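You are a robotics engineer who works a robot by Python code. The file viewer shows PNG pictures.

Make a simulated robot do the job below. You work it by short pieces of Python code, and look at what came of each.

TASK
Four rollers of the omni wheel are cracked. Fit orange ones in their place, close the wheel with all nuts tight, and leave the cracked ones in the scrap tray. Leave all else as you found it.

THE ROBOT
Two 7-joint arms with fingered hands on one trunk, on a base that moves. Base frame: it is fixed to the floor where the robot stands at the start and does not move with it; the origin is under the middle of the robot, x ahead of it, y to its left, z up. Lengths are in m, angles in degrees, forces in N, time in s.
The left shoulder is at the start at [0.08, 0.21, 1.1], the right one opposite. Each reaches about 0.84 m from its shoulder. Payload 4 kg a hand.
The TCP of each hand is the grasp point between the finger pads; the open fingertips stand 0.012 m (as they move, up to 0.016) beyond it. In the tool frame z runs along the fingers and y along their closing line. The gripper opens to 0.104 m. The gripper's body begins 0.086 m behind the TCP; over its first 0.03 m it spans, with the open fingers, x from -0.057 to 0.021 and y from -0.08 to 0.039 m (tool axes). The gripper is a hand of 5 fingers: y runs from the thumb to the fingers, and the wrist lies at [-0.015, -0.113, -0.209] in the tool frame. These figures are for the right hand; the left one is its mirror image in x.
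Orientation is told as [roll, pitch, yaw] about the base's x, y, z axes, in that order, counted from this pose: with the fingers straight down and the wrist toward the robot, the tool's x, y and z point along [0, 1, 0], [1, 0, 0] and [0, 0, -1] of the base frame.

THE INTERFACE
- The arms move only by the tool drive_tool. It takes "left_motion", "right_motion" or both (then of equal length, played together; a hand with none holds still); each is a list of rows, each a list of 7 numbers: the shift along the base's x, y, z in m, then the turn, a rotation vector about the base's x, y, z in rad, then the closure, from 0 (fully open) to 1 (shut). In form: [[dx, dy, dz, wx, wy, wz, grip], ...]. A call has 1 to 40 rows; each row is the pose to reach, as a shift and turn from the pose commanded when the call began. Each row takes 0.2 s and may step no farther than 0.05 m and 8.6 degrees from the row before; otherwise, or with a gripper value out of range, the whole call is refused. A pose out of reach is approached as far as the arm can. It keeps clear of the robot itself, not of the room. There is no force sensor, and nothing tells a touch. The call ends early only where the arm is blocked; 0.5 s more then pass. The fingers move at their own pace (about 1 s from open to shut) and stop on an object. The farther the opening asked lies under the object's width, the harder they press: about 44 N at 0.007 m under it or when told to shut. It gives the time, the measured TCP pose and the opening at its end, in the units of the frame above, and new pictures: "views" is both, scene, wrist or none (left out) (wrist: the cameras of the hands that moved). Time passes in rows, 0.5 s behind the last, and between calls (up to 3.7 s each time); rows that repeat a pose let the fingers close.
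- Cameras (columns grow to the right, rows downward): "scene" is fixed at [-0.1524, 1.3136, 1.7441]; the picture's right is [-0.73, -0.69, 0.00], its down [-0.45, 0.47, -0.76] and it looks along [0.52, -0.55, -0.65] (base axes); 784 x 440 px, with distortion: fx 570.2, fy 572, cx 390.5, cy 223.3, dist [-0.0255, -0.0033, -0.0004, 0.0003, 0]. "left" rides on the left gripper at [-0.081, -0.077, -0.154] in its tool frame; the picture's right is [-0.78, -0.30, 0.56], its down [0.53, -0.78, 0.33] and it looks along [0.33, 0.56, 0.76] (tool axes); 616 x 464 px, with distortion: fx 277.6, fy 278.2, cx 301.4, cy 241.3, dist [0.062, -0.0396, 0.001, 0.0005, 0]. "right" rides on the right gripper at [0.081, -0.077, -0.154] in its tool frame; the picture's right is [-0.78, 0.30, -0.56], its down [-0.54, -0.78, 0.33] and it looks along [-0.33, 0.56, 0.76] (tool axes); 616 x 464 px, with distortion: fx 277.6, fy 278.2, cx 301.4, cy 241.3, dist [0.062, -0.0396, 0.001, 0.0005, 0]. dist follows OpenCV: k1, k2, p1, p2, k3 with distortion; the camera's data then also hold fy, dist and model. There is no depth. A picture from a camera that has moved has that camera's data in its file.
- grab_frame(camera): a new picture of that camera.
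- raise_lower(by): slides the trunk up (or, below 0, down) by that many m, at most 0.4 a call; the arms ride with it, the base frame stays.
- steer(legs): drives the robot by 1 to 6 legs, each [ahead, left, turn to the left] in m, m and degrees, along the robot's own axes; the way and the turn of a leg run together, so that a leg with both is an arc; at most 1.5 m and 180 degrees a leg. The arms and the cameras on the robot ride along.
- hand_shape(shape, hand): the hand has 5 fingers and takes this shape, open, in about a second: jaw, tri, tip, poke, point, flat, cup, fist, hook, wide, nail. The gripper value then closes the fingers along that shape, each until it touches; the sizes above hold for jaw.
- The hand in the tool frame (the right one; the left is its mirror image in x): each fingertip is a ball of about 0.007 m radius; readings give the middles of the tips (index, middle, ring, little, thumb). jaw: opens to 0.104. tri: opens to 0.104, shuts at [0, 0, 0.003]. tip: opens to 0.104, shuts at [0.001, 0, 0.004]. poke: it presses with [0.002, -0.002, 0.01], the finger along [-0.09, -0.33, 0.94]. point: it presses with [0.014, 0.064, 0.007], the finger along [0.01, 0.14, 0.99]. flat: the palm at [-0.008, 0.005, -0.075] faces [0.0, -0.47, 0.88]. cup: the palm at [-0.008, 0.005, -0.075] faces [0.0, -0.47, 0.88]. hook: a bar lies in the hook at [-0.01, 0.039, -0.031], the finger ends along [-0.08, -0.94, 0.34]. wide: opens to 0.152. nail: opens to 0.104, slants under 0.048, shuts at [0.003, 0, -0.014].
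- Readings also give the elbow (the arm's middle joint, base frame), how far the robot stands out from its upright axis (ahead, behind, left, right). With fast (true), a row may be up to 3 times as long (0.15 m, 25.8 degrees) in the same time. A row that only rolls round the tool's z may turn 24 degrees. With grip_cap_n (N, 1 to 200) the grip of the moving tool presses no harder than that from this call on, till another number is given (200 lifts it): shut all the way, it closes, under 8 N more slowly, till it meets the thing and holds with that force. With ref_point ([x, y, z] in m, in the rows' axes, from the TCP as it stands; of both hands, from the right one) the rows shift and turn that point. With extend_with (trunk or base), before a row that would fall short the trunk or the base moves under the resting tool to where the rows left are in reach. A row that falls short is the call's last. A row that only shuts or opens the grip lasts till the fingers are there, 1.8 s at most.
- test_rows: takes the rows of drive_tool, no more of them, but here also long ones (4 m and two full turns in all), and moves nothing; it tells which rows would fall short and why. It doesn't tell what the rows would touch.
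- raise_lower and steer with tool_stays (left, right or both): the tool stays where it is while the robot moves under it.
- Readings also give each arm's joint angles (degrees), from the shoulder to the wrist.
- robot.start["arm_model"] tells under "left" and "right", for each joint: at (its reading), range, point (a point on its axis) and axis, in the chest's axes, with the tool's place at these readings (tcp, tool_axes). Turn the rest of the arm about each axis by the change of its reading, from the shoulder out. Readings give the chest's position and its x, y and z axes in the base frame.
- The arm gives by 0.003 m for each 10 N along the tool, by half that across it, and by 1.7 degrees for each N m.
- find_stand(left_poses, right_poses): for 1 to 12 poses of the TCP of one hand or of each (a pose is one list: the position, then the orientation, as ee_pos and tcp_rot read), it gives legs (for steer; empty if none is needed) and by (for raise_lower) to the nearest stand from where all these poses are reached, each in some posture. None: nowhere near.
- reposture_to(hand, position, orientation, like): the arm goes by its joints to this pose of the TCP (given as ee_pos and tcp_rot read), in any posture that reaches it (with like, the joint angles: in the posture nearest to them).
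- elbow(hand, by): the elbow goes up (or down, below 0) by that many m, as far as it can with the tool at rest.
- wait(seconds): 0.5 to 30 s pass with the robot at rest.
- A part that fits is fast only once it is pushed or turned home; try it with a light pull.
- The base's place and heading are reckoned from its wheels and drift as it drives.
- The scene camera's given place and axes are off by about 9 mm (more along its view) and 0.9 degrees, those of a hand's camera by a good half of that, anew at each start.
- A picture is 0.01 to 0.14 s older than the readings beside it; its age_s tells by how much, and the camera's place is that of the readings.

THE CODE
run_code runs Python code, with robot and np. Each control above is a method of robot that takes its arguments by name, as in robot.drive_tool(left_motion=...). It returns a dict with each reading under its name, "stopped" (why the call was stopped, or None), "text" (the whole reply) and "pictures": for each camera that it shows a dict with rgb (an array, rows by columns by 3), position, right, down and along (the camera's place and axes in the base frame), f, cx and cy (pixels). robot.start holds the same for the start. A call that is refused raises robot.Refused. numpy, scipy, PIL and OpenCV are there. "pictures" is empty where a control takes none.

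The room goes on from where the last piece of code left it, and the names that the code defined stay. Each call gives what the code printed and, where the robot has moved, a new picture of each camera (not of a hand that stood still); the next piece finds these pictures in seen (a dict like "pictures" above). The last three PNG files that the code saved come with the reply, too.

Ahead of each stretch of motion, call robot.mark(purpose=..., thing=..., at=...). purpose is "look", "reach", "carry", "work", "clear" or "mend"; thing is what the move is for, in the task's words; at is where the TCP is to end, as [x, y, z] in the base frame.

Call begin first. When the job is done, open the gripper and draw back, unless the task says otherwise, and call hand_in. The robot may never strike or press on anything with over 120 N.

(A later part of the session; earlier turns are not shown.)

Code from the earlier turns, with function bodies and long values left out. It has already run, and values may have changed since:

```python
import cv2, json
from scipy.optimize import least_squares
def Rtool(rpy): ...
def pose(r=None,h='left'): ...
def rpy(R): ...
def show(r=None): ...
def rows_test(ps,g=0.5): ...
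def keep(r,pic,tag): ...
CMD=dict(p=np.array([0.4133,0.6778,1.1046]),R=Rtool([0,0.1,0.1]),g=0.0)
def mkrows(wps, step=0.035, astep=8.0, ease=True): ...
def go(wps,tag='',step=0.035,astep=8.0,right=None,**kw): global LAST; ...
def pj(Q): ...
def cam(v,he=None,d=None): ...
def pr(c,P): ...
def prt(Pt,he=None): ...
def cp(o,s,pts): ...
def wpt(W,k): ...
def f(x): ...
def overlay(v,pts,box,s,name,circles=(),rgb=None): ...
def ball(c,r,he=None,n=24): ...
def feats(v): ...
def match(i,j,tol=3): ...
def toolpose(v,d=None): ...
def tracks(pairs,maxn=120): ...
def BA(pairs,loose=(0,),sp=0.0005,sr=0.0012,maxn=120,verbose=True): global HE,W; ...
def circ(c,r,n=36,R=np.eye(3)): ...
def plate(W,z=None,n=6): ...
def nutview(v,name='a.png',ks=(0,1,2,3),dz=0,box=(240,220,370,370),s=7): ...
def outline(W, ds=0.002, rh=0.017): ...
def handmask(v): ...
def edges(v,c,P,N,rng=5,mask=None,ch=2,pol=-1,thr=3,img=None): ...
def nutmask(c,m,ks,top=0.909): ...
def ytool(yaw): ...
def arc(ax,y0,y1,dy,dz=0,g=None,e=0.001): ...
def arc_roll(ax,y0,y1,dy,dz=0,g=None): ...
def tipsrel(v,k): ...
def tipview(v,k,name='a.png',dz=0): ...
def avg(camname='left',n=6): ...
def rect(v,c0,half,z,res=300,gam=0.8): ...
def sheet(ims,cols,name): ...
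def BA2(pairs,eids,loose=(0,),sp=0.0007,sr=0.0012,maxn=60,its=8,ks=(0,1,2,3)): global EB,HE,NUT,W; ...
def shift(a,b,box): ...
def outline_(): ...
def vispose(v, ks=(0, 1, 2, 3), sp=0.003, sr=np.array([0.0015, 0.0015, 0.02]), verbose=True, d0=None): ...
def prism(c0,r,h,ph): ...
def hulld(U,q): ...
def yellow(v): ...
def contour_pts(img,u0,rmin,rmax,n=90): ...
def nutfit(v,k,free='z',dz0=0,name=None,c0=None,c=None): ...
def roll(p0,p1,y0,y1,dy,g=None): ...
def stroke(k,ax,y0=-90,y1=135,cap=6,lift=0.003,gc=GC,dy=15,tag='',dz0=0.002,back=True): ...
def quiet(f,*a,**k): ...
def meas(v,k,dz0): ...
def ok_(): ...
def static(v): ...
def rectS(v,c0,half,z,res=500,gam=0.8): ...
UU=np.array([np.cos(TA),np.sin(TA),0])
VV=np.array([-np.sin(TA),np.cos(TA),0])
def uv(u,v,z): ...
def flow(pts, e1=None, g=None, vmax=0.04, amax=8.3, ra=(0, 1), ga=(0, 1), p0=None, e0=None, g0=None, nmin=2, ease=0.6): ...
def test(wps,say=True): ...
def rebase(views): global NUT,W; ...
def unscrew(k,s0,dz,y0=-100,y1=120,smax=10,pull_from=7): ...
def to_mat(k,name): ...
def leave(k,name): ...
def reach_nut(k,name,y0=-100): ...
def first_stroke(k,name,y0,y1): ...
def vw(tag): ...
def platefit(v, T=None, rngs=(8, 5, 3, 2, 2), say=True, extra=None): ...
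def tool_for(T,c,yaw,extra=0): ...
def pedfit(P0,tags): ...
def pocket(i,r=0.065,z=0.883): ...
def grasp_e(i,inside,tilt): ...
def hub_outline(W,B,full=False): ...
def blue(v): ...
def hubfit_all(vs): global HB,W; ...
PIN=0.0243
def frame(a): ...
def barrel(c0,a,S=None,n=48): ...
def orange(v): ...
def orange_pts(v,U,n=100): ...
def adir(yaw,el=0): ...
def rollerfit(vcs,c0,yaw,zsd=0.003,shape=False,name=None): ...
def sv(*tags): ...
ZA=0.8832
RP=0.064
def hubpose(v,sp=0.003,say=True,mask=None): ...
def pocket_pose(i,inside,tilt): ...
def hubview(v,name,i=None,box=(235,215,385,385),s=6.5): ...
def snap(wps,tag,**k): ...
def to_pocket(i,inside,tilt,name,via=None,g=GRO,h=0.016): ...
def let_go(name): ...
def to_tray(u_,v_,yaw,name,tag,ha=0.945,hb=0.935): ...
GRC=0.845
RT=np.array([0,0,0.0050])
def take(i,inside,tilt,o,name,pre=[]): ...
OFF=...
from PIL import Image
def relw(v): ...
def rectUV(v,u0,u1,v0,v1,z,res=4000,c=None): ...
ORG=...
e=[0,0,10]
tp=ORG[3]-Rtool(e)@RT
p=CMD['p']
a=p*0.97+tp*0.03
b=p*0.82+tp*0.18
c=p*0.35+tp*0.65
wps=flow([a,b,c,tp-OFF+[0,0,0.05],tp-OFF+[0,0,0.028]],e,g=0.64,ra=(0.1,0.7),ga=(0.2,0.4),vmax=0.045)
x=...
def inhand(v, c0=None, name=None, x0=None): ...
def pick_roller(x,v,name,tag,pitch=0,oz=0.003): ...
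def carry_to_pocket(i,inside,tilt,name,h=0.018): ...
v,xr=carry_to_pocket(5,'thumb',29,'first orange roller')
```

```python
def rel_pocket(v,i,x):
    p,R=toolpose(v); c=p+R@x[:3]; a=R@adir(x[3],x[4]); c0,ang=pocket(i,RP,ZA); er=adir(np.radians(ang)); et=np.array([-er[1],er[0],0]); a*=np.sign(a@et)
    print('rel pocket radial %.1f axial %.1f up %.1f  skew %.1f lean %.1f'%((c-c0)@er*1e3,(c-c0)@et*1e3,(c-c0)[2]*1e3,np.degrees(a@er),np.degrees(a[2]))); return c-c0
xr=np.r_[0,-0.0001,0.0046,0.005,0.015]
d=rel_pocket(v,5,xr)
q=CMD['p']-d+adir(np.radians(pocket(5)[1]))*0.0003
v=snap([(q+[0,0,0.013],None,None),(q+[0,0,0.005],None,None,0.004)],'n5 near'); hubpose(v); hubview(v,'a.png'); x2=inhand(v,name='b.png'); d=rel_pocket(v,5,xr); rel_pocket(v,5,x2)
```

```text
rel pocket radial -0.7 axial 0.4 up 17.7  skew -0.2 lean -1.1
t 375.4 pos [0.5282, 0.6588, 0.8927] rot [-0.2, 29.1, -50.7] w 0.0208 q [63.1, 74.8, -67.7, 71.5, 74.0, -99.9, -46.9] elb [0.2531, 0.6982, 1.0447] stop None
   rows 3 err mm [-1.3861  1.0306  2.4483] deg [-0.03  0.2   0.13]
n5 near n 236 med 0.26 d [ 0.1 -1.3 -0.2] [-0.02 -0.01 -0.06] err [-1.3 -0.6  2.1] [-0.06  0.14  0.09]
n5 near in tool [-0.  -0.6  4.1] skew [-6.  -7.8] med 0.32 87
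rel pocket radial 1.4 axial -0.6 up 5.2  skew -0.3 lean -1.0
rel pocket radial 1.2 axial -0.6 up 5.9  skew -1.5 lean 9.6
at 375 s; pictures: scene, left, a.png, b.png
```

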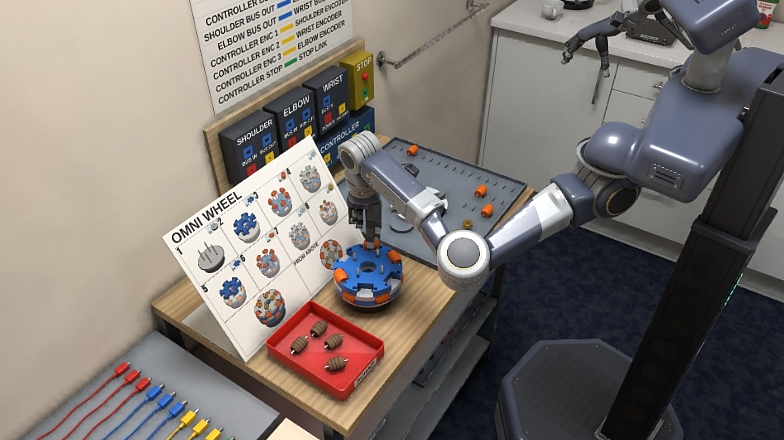

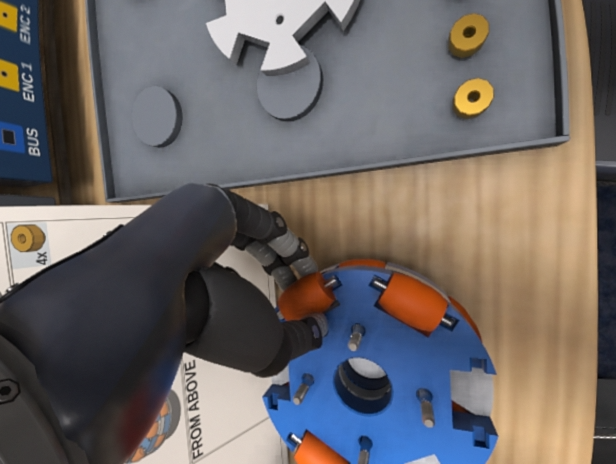

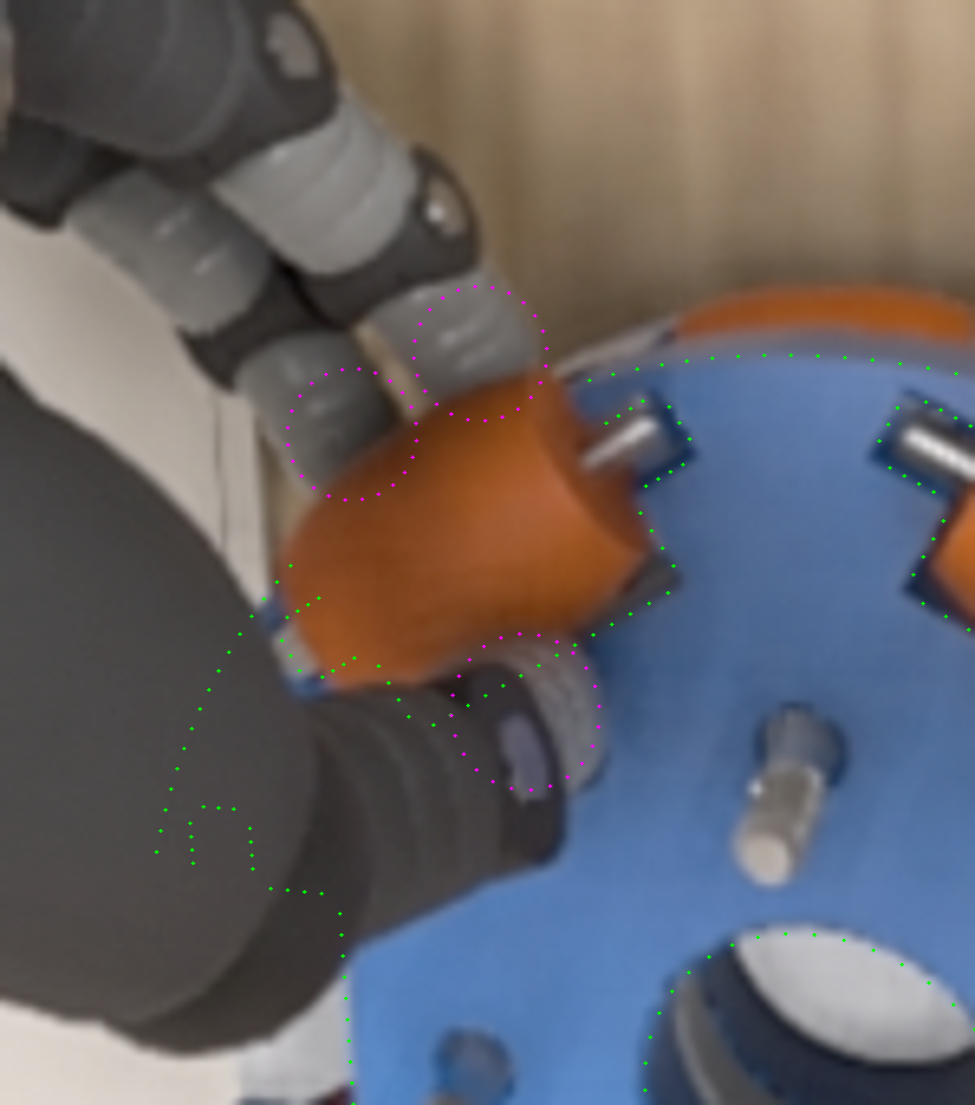

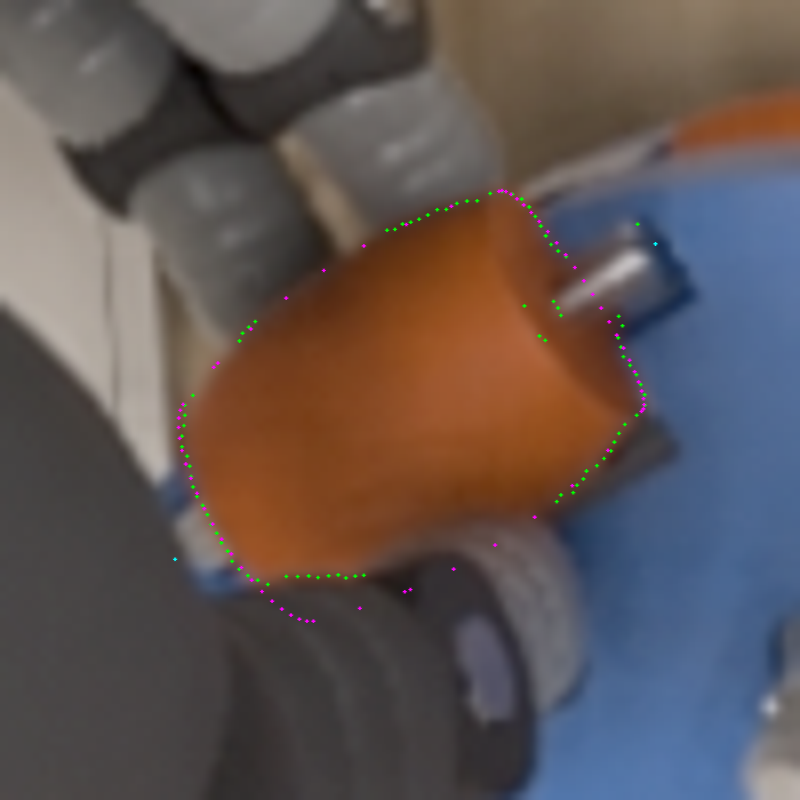

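```python
er=adir(np.radians(pocket(5)[1]))
q=CMD['p']-d+er*0.0003
v=snap([(q+[0,0,0.0035],None,None),(q,None,None,0.002)],'n5 seated'); hubpose(v); hubview(v,'a.png'); d=rel_pocket(v,5,xr); print(v['w'])
```

```text
t 376.5 pos [0.5281, 0.6586, 0.8871] rot [-0.3, 29.0, -50.5] w 0.0197 q [63.2, 74.3, -68.0, 71.4, 73.6, -99.4, -47.2] elb [0.2529, 0.6957, 1.0423] stop None
   rows 3 err mm [-1.2119 -0.4127  2.0705] deg [-0.17  0.2   0.38]
n5 seated n 239 med 0.26 d [-0.5  0.1  1.1] [-0.01  0.01 -0.19] err [-1.7 -0.3  2.9] [-0.13  0.07  0.07]
rel pocket radial -0.2 axial -0.1 up 0.7  skew -0.2 lean -1.0
0.0197
at 376 s; pictures: scene, left, a.png
```

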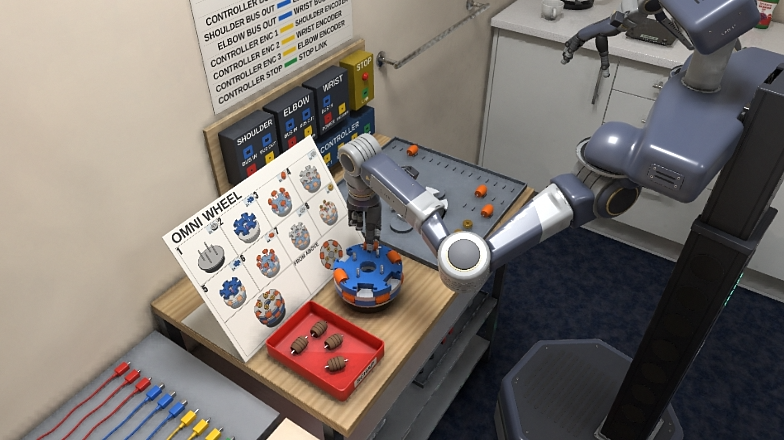

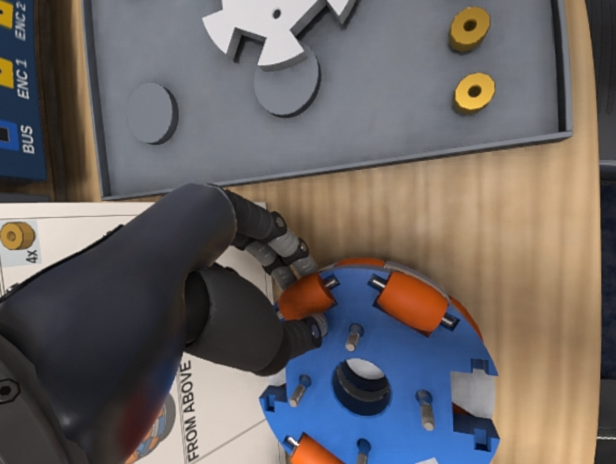

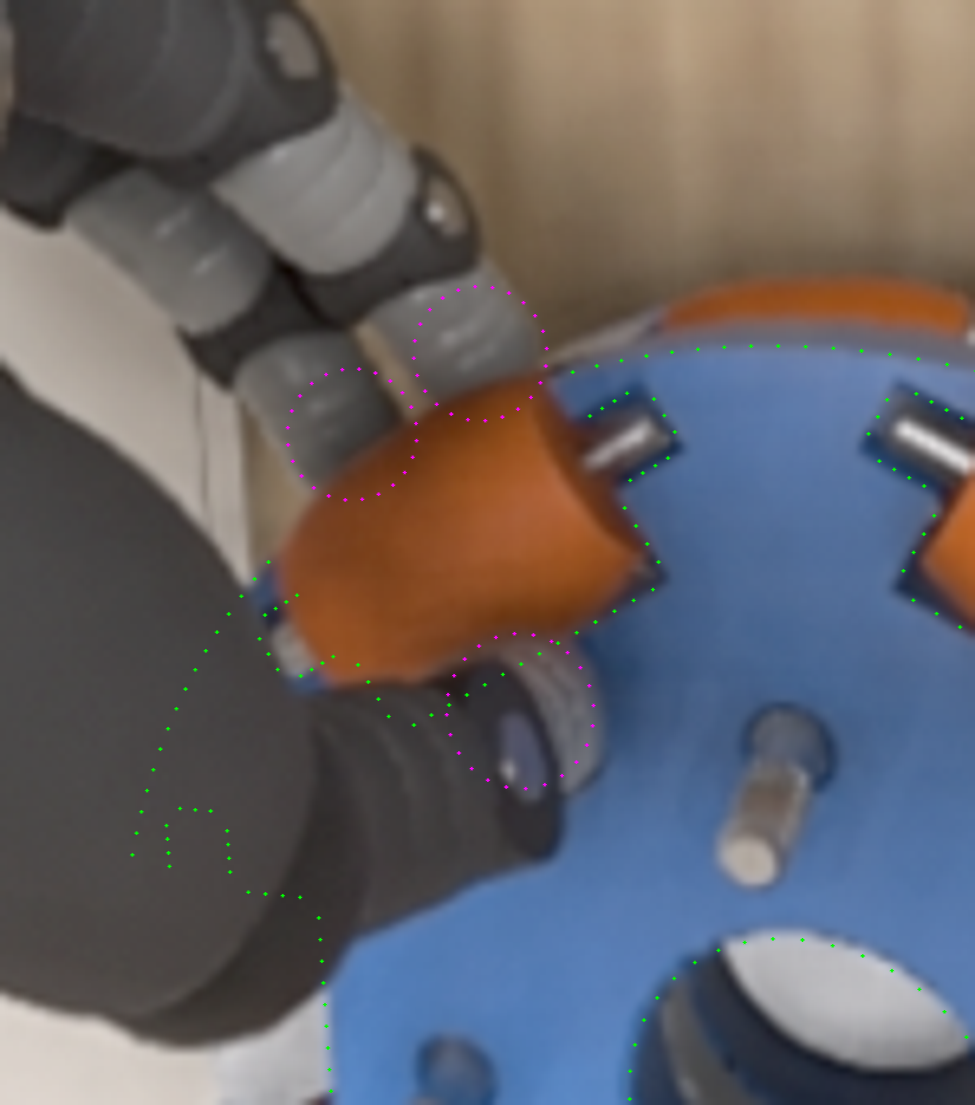

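```python
def seatcheck(v,i,name='b.png'):
    c=cam(v); c0,ang=pocket(i,RP,ZA); a=adir(np.radians(ang+90)); U=pr(c,barrel(c0,a)); u0=U.mean(0)
    overlay(v,[U[cv2.convexHull(U.astype(np.float32),returnPoints=False).ravel()],pr(c,[c0+k*a for k in(-PIN,-0.016,0.016,PIN)])],(int(u0[0]-55),int(u0[1]-55),int(u0[0]+55),int(u0[1]+55)),7,name,rgb=np.clip((v['rgb']/255.)**0.8*255,0,255))
def release_pocket(i,name,g=0.66):
    er=adir(np.radians(pocket(i)[1])); q=CMD['p']
    robot.mark(purpose='clear',thing=name,at=[float(x) for x in q+[0,0,0.034]])
    v=snap([(None,None,g),(q+er*0.0015+[0,0,0.008],None,None),(q+er*0.0015+[0,0,0.034],None,None,0.013)],'n%d left'%i); hubpose(v); seatcheck(v,i); return v
v=release_pocket(5,'first orange roller'); seatcheck(v,4,'a.png')
```

```text
t 378.5 pos [0.5283, 0.6575, 0.9206] rot [-0.1, 28.9, -50.7] w 0.0346 q [62.3, 77.6, -65.1, 71.2, 75.5, -103.1, -46.2] elb [0.2592, 0.6982, 1.0586] stop None
   rows 4 err mm [-1.9614 -0.3514  1.5705] deg [-0.13  0.    0.08]
n5 left n 322 med 0.26 d [ 0.7 -0.2 -0.3] [-0.02 -0.02 -0.13] err [-1.7 -0.6  2. ] [-0.13 -0.01  0.  ]
at 378 s; pictures: scene, left, b.png, a.png
```

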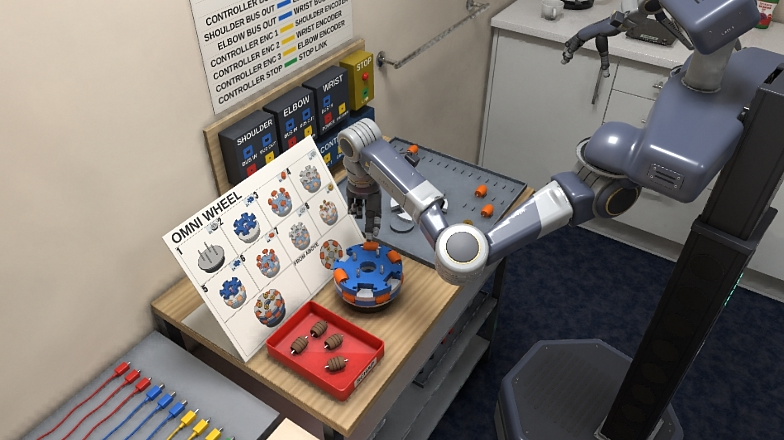

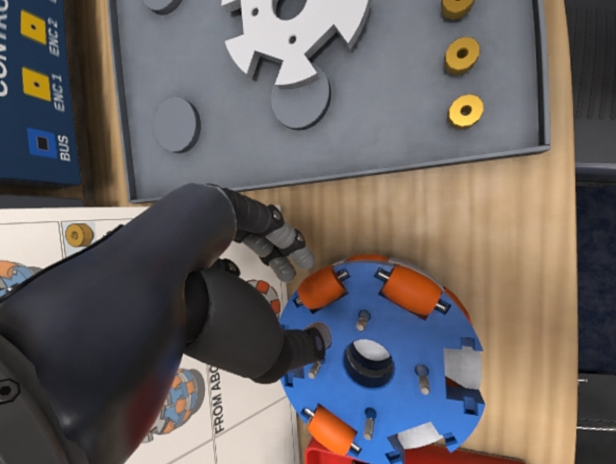

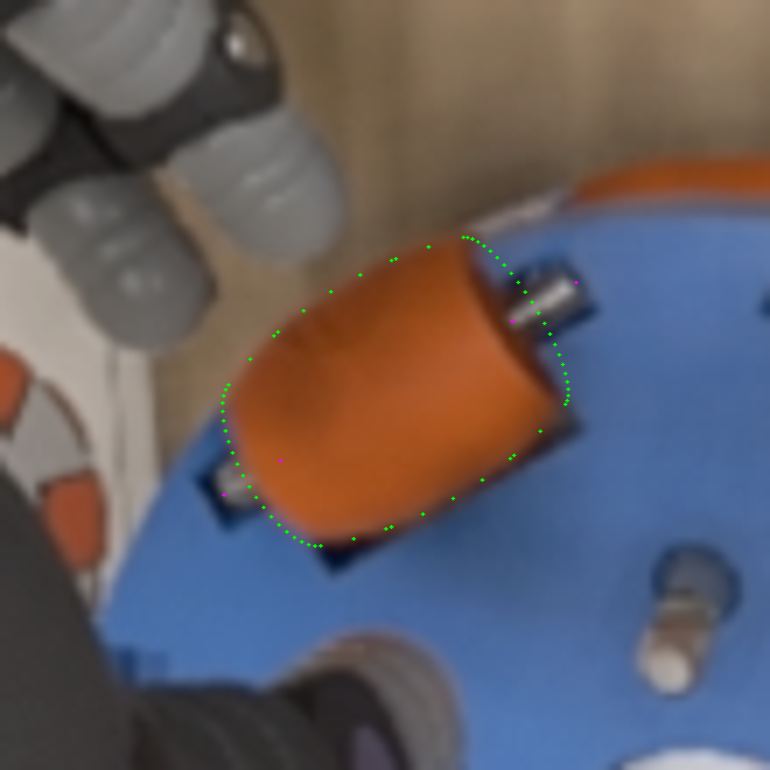

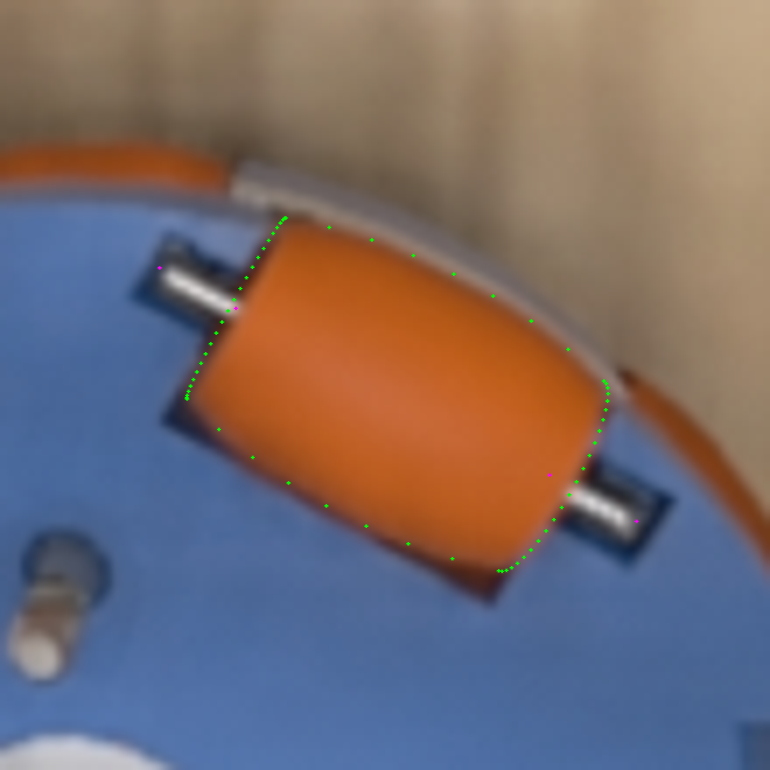

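```python
def to_roller(k,name,pitch=0,h=0.028,za=0.945,zb=0.93):
    e=[0,pitch,10]; tp=ORG[k]-Rtool(e)@RT; p=CMD['p']
    robot.mark(purpose='reach',thing=name,at=[float(x) for x in tp])
    a=p*0.88+tp*0.12;a[2]=za;b=p*0.35+tp*0.65;b[2]=zb
    wps=flow([a,b,tp-OFF+[0,0,0.05],tp-OFF+[0,0,h]],e,g=0.64 if abs(CMD['g']-0.64)>0.029 else None,ra=(0.1,0.85),ga=(0.2,0.3),vmax=0.042)
    if test(wps+[(tp-OFF,None,None)]):
        v=snap(wps,'r%d over'%k); x=rollerfit([(v,cam(v))],ORG[k],np.radians(100),zsd=0.001,name='a.png'); print(toolpose(v)[0]-CMD['p']); return v,x
v,x=to_roller(4,'second orange roller')
```

```text
16 rows: every row is in reach
t 381.8 pos [0.4528, 0.3064, 0.8512] rot [-0.1, 0.0, 10.4] w 0.0346 q [33.0, 64.7, -95.7, 124.2, 28.0, -103.8, 92.8] elb [0.3579, 0.5932, 1.0034] stop None
   rows 15 err mm [-2.4  0.1  2.8] deg [-0.1  -0.02  0.4 ]
roller [0.4541 0.3072 0.8177] yaw 99.9 [0.013  0.0104 0.016 ] med 0.14
[-0.0023 -0.0004  0.0031]
at 382 s; pictures: scene, left, a.png
```

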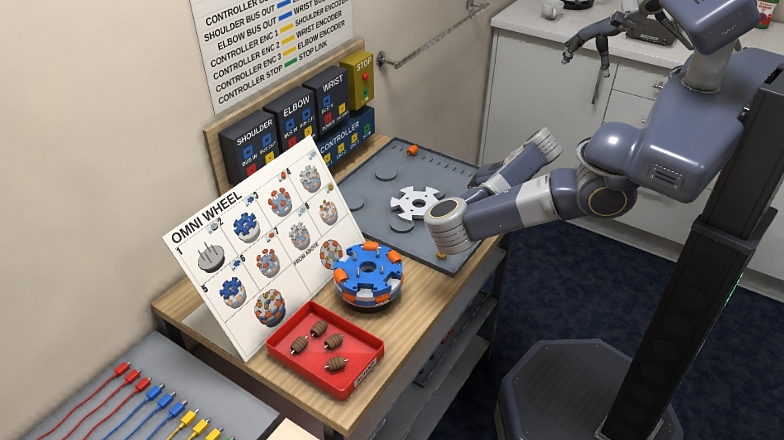

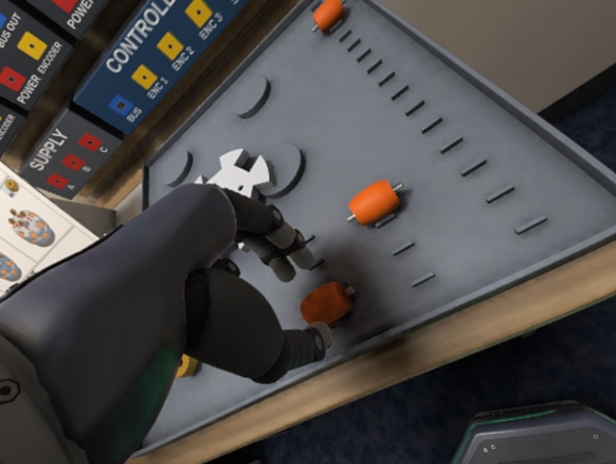

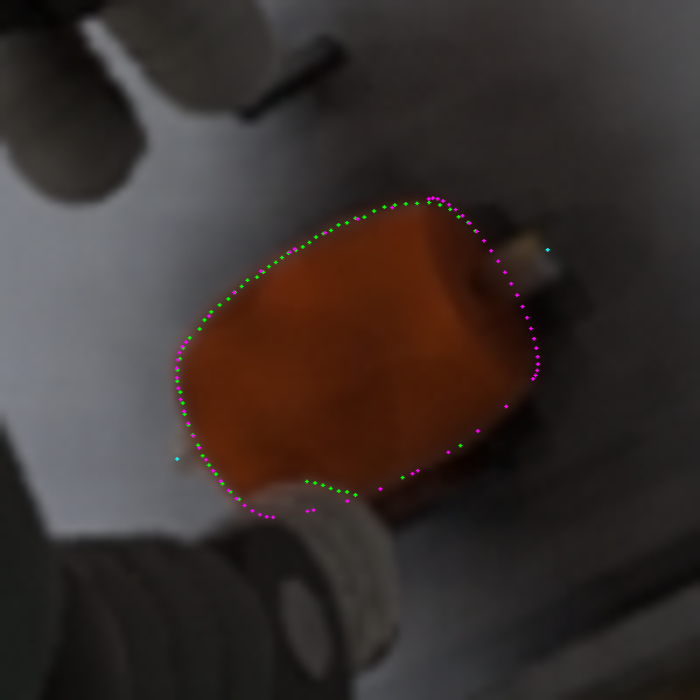

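```python
print(ORG[4]@UU,ORG[4]@VV)
Image.fromarray(np.hstack([rectUV(v,0.42,0.56,0.12,0.30,0.806),rectUV(v,0.42,0.56,0.12,0.30,0.82)])).save('c.png')
```

```text
0.5000421006830207 0.22254962939648268
at 382 s; pictures: c.png
```

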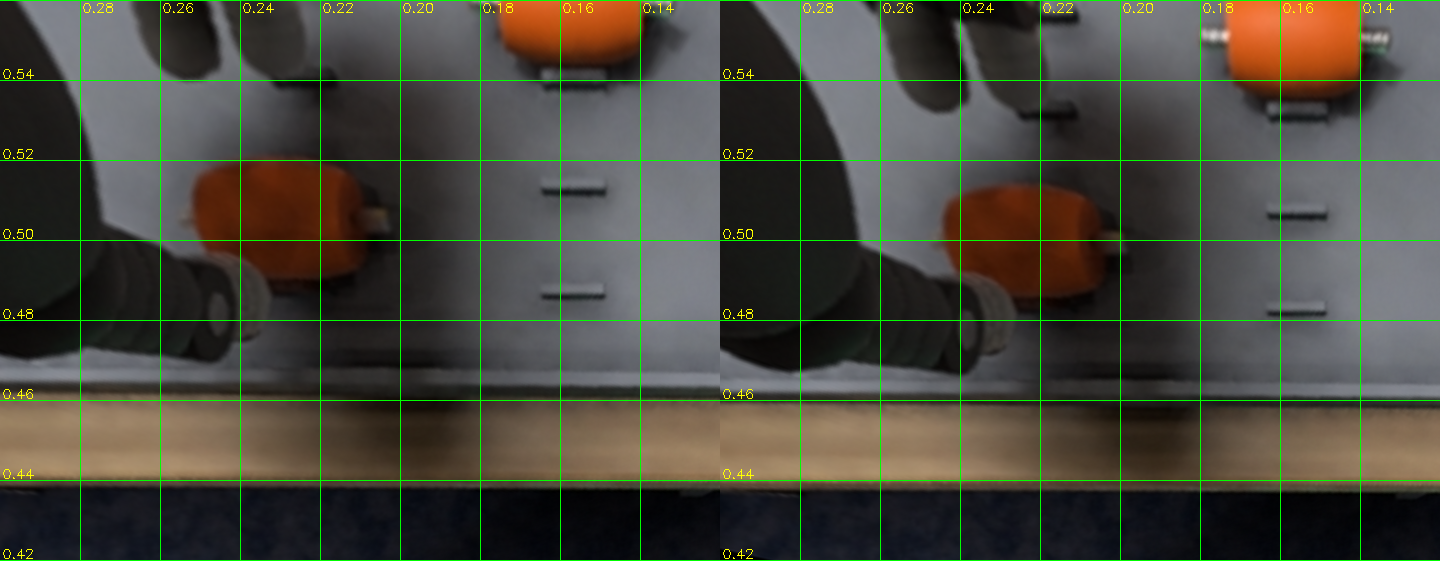

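```python
xr=pick_roller(x,v,'second orange roller','r4')
```

```text
t 384.0 pos [0.4539, 0.3061, 0.8219] rot [-0.1, 0.0, 10.4] w 0.0211 q [34.9, 62.0, -101.5, 122.1, 23.1, -99.6, 93.6] elb [0.3477, 0.5989, 0.9936] stop None
   rows 4 err mm [-2.4483 -1.5354  2.2557] deg [-0.1  -0.02  0.47]
r4 closed in tool [0.7 2.  5.1] skew [0.4 0.3] med 0.14 48
0.0211 [[-9.1, 17.9, 4.1], [7.8, 18.3, 4.0], [0.3, -17.4, 2.7]]
t 385.8 pos [0.4553, 0.3068, 0.8478] rot [-0.1, 0.0, 10.4] w 0.0208 q [33.7, 64.2, -96.7, 123.7, 27.1, -102.7, 92.5] elb [0.3533, 0.5977, 1.0019] stop None
   rows 3 err mm [-1.0483 -0.8354  3.1557] deg [-0.1  -0.02  0.47]
0.0208 [[-9.1, 17.9, 4.1], [9.3, 18.4, 3.9], [0.3, -17.4, 2.7]]
r4 lifted in tool [0.8 1.6 4.9] skew [-0.6 -1.2] med 0.13 61
at 386 s; pictures: scene, left, a.png, b.png
```

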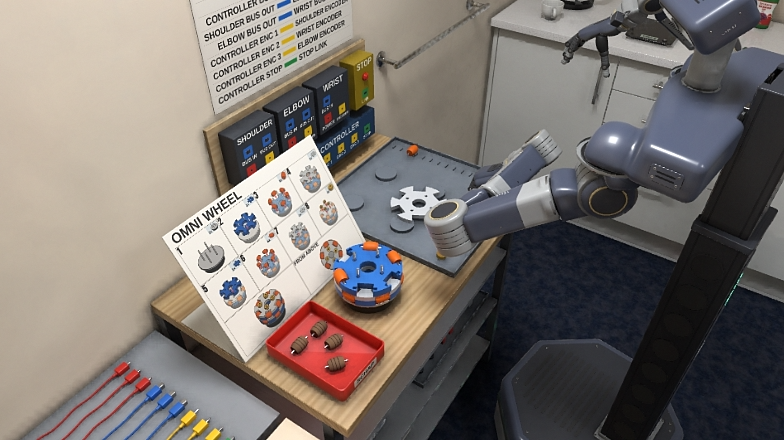

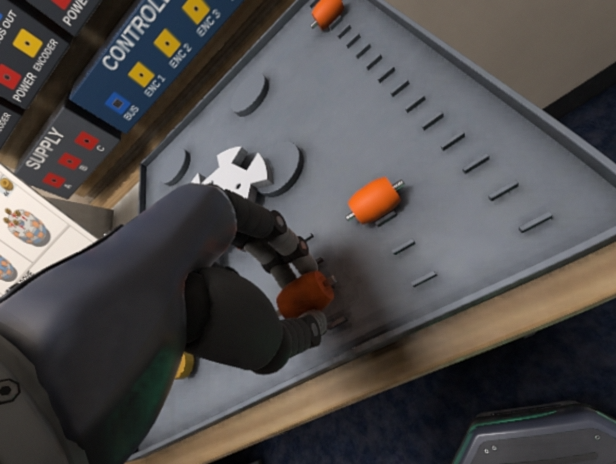

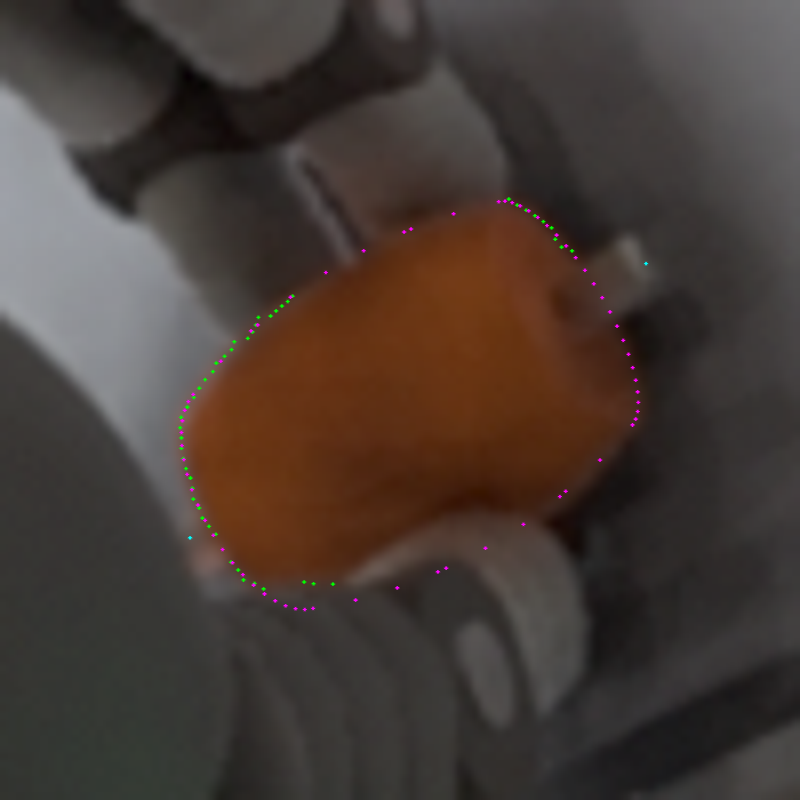

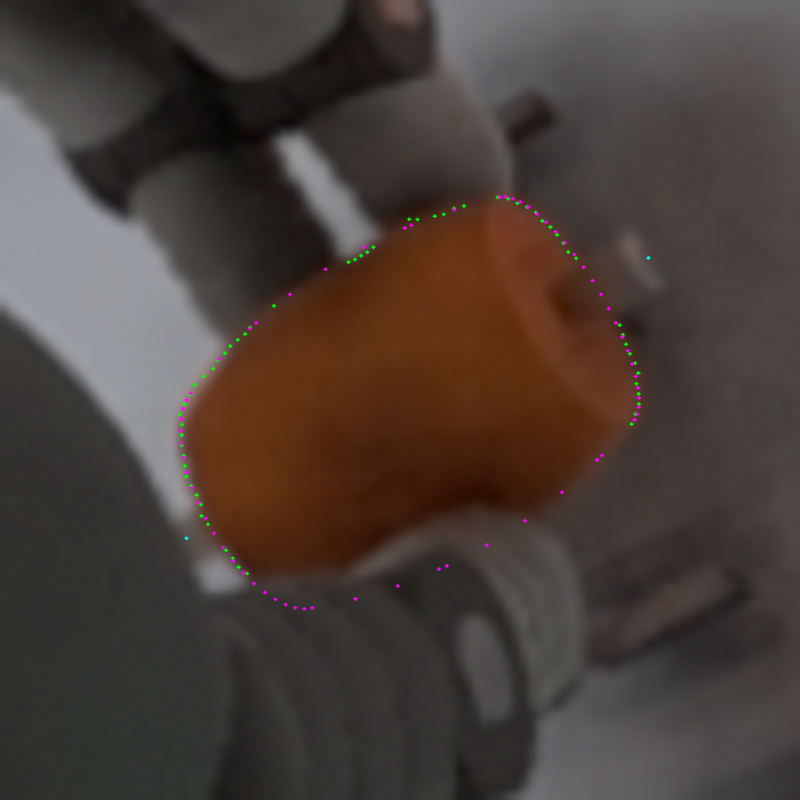

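```python
XR4=xr.copy()
v,xr=carry_to_pocket(2,'fingers',30,'second orange roller'); rel_pocket(v,2,xr); rel_pocket(v,2,XR4)
```

```text
24 rows: every row is in reach
t 392.8 pos [0.4444, 0.7614, 0.9057] rot [-0.4, -29.7, -50.5] w 0.0203 q [84.1, 61.7, -40.7, 45.2, 103.5, -108.7, -89.0] elb [0.1513, 0.6872, 0.9755] stop None
   rows 23 err mm [-0.7264 -0.35    2.7699] deg [0.01 0.46 0.03]
n2 over n 190 med 0.19 d [-0.3  0.8 -1. ] [ 0.03  0.04 -0.1 ] err [-1.7  0.1  1.7] [ 0.05  0.48 -0.  ]
n2 over in tool [-0.2 -0.2  2.6] skew [-1.2 -5.1] med 0.32 112
0.0203
rel pocket radial 1.9 axial 0.2 up 19.0  skew -3.5 lean -3.6
rel pocket radial -0.8 axial -0.8 up 17.9  skew -1.1 lean -0.4
at 393 s; pictures: scene, left, a.png, b.png
```

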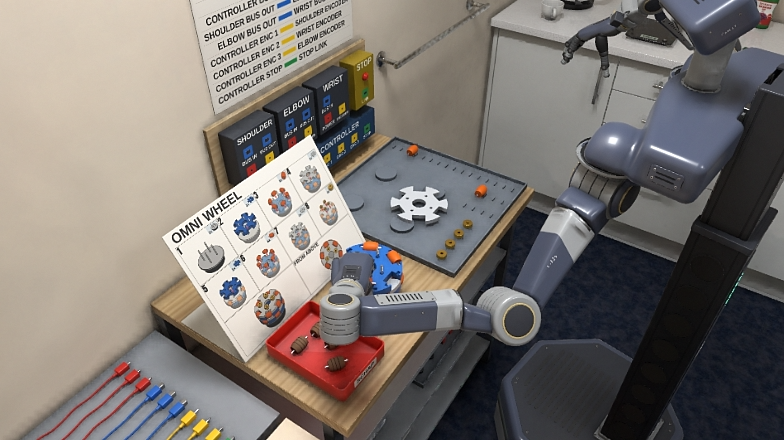

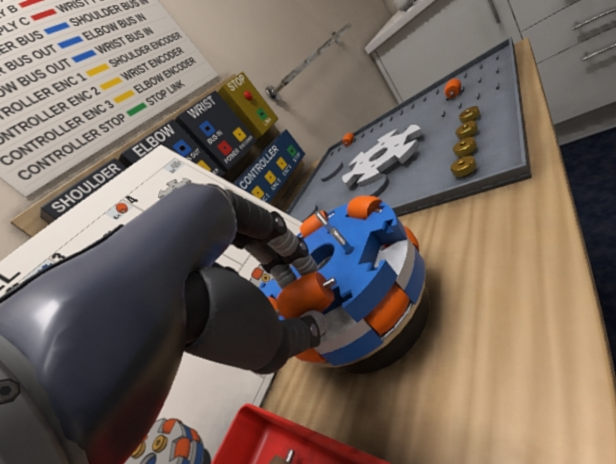

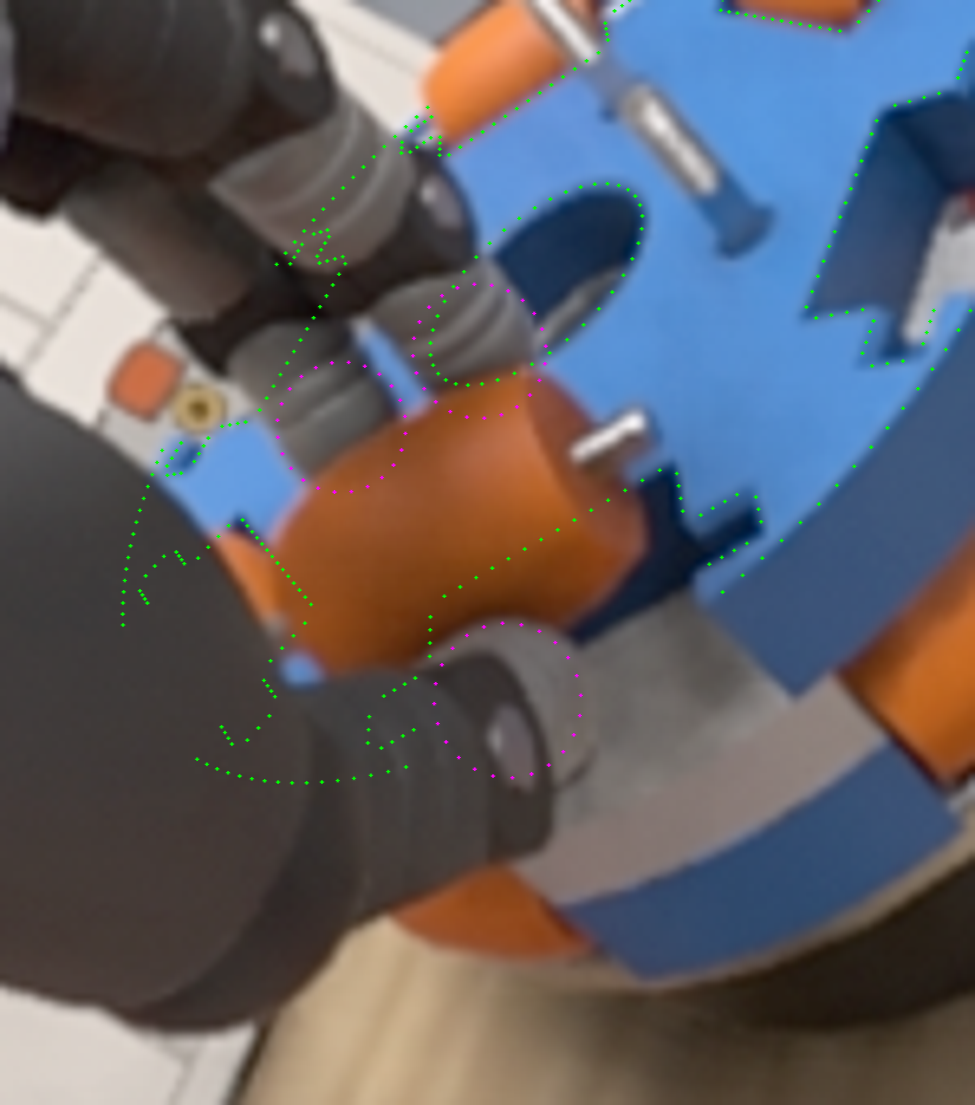

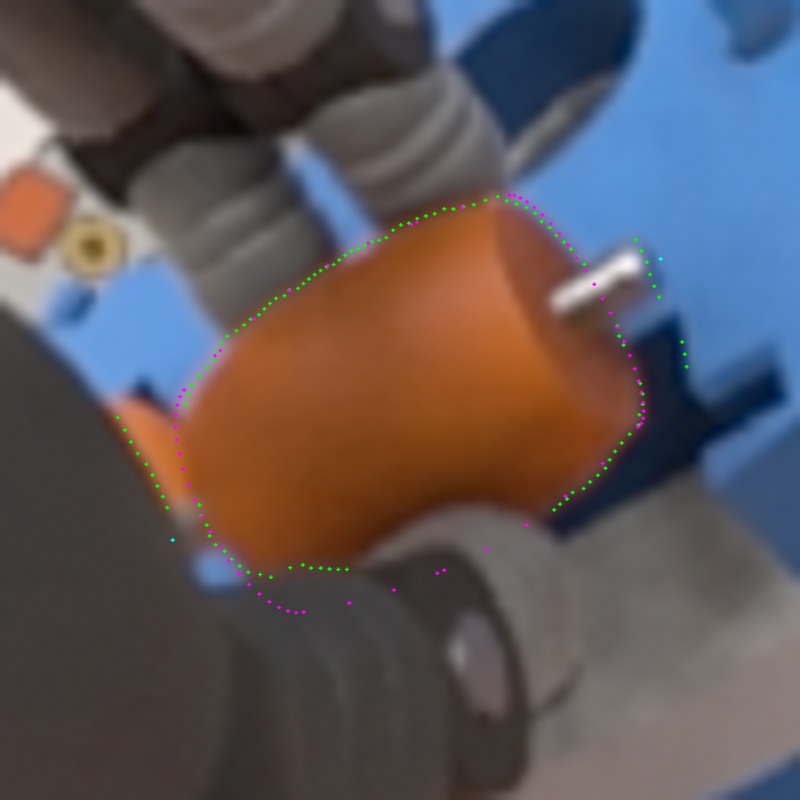

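```python
xr=np.r_[0.0005,0.001,0.0044,0,-0.01]
def lower_near(i,v,xr,h=0.005):
    d=rel_pocket(v,i,xr); q=CMD['p']-d+adir(np.radians(pocket(i)[1]))*0.0003
    v=snap([(q+[0,0,0.013],None,None),(q+[0,0,h],None,None,0.004)],'n%d near'%i); hubpose(v); hubview(v,'a.png'); rel_pocket(v,i,xr); return v
def lower_seat(i,v,xr,k=0.8):
    d=rel_pocket(v,i,xr)-adir(np.radians(pocket(i)[1]))*0.0002; d[:2]*=k; q=CMD['p']-d
    v=snap([(q+[0,0,0.0035],None,None),(q,None,None,0.002)],'n%d seated'%i); hubpose(v); hubview(v,'a.png'); rel_pocket(v,i,xr); print(v['w']); return v
v=lower_near(2,v,xr); hubview(vw('p2 closed'),'b.png')
```

```text
rel pocket radial -0.1 axial -0.5 up 18.1  skew -0.3 lean -0.2
t 393.8 pos [0.4431, 0.7612, 0.8925] rot [-0.4, -29.7, -50.4] w 0.0208 q [83.9, 60.7, -40.9, 44.2, 102.6, -108.4, -90.8] elb [0.1539, 0.6835, 0.9716] stop None
   rows 3 err mm [-1.3918 -0.5     2.6654] deg [0.01 0.46 0.13]
n2 near n 187 med 0.16 d [-1.4  0.3 -0.5] [ 0.03  0.04 -0.08] err [-2.  -0.2  2.3] [0.03 0.45 0.04]
rel pocket radial 0.3 axial 0.4 up 5.6  skew -0.3 lean -0.2
at 394 s; pictures: scene, left, a.png, b.png
```

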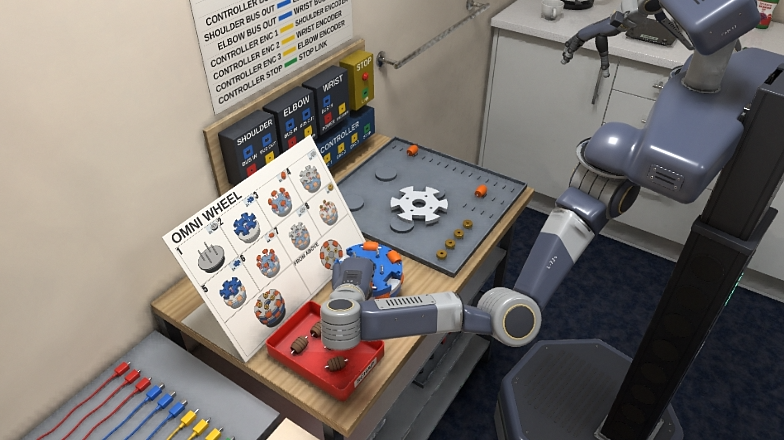

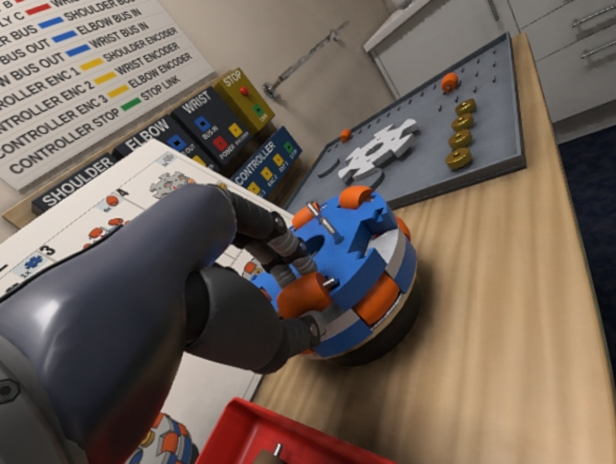

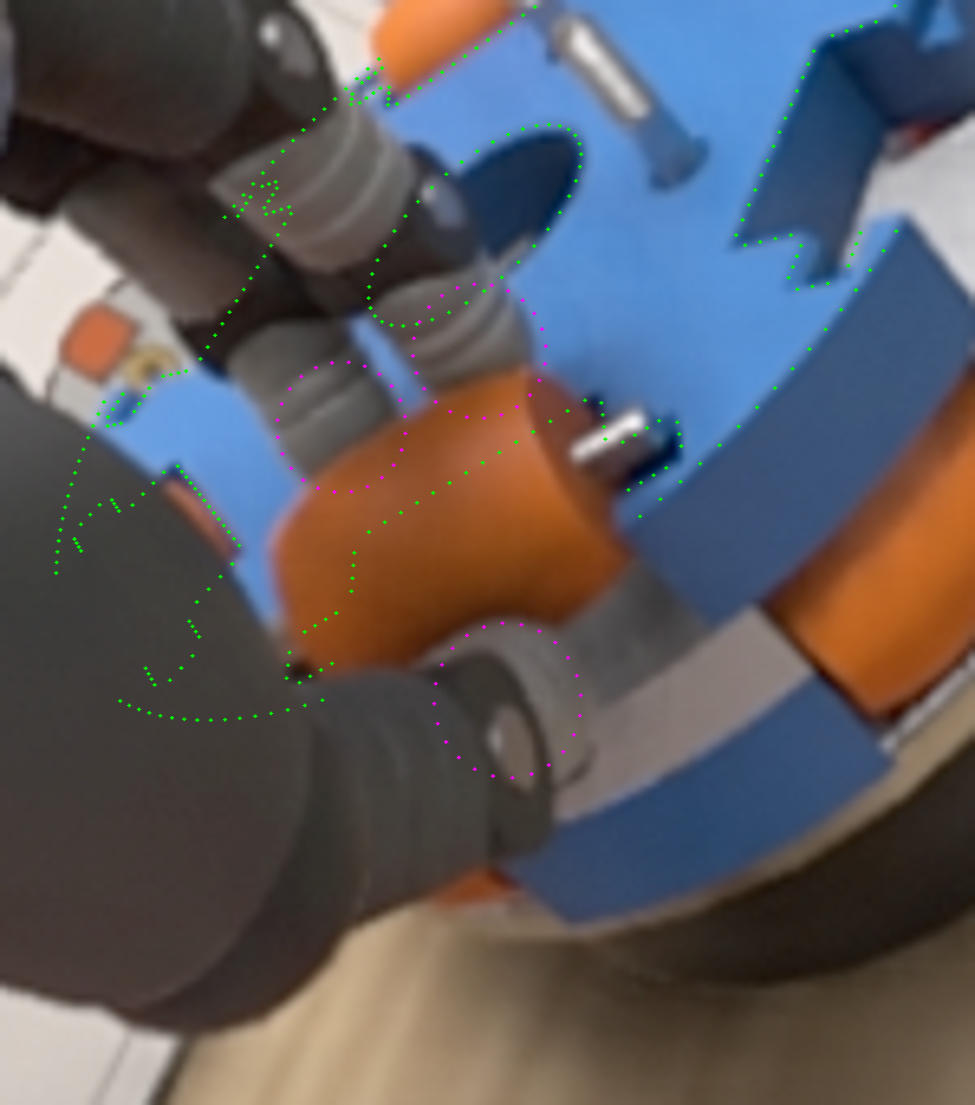

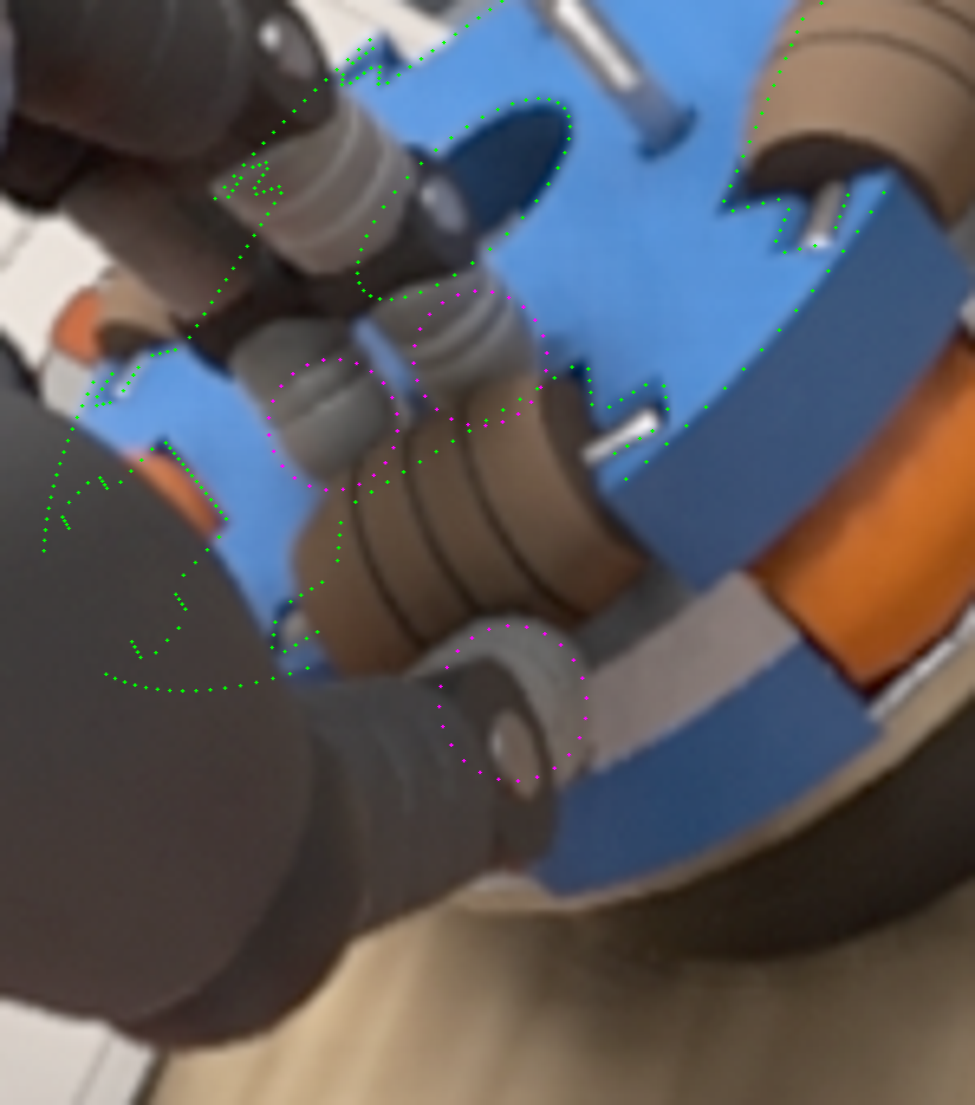

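```python
v=lower_seat(2,v,xr)
```

```text
rel pocket radial 0.3 axial 0.4 up 5.6  skew -0.3 lean -0.2
t 394.5 pos [0.4428, 0.7607, 0.8878] rot [-0.4, -29.8, -50.4] w 0.0209 q [83.8, 60.5, -40.9, 43.6, 102.3, -108.3, -91.5] elb [0.152, 0.6867, 0.9701] stop None
   rows 3 err mm [-2.0135 -1.1442  3.609 ] deg [-0.07  0.39  0.13]
n2 seated n 193 med 0.17 d [-1.   0.8 -0.2] [ 0.05  0.05 -0.22] err [-2.1  0.   3.9] [ 0.06  0.44 -0.05]
rel pocket radial 0.4 axial 0.0 up 1.5  skew -0.2 lean -0.2
0.0209
at 394 s; pictures: scene, left, a.png
```

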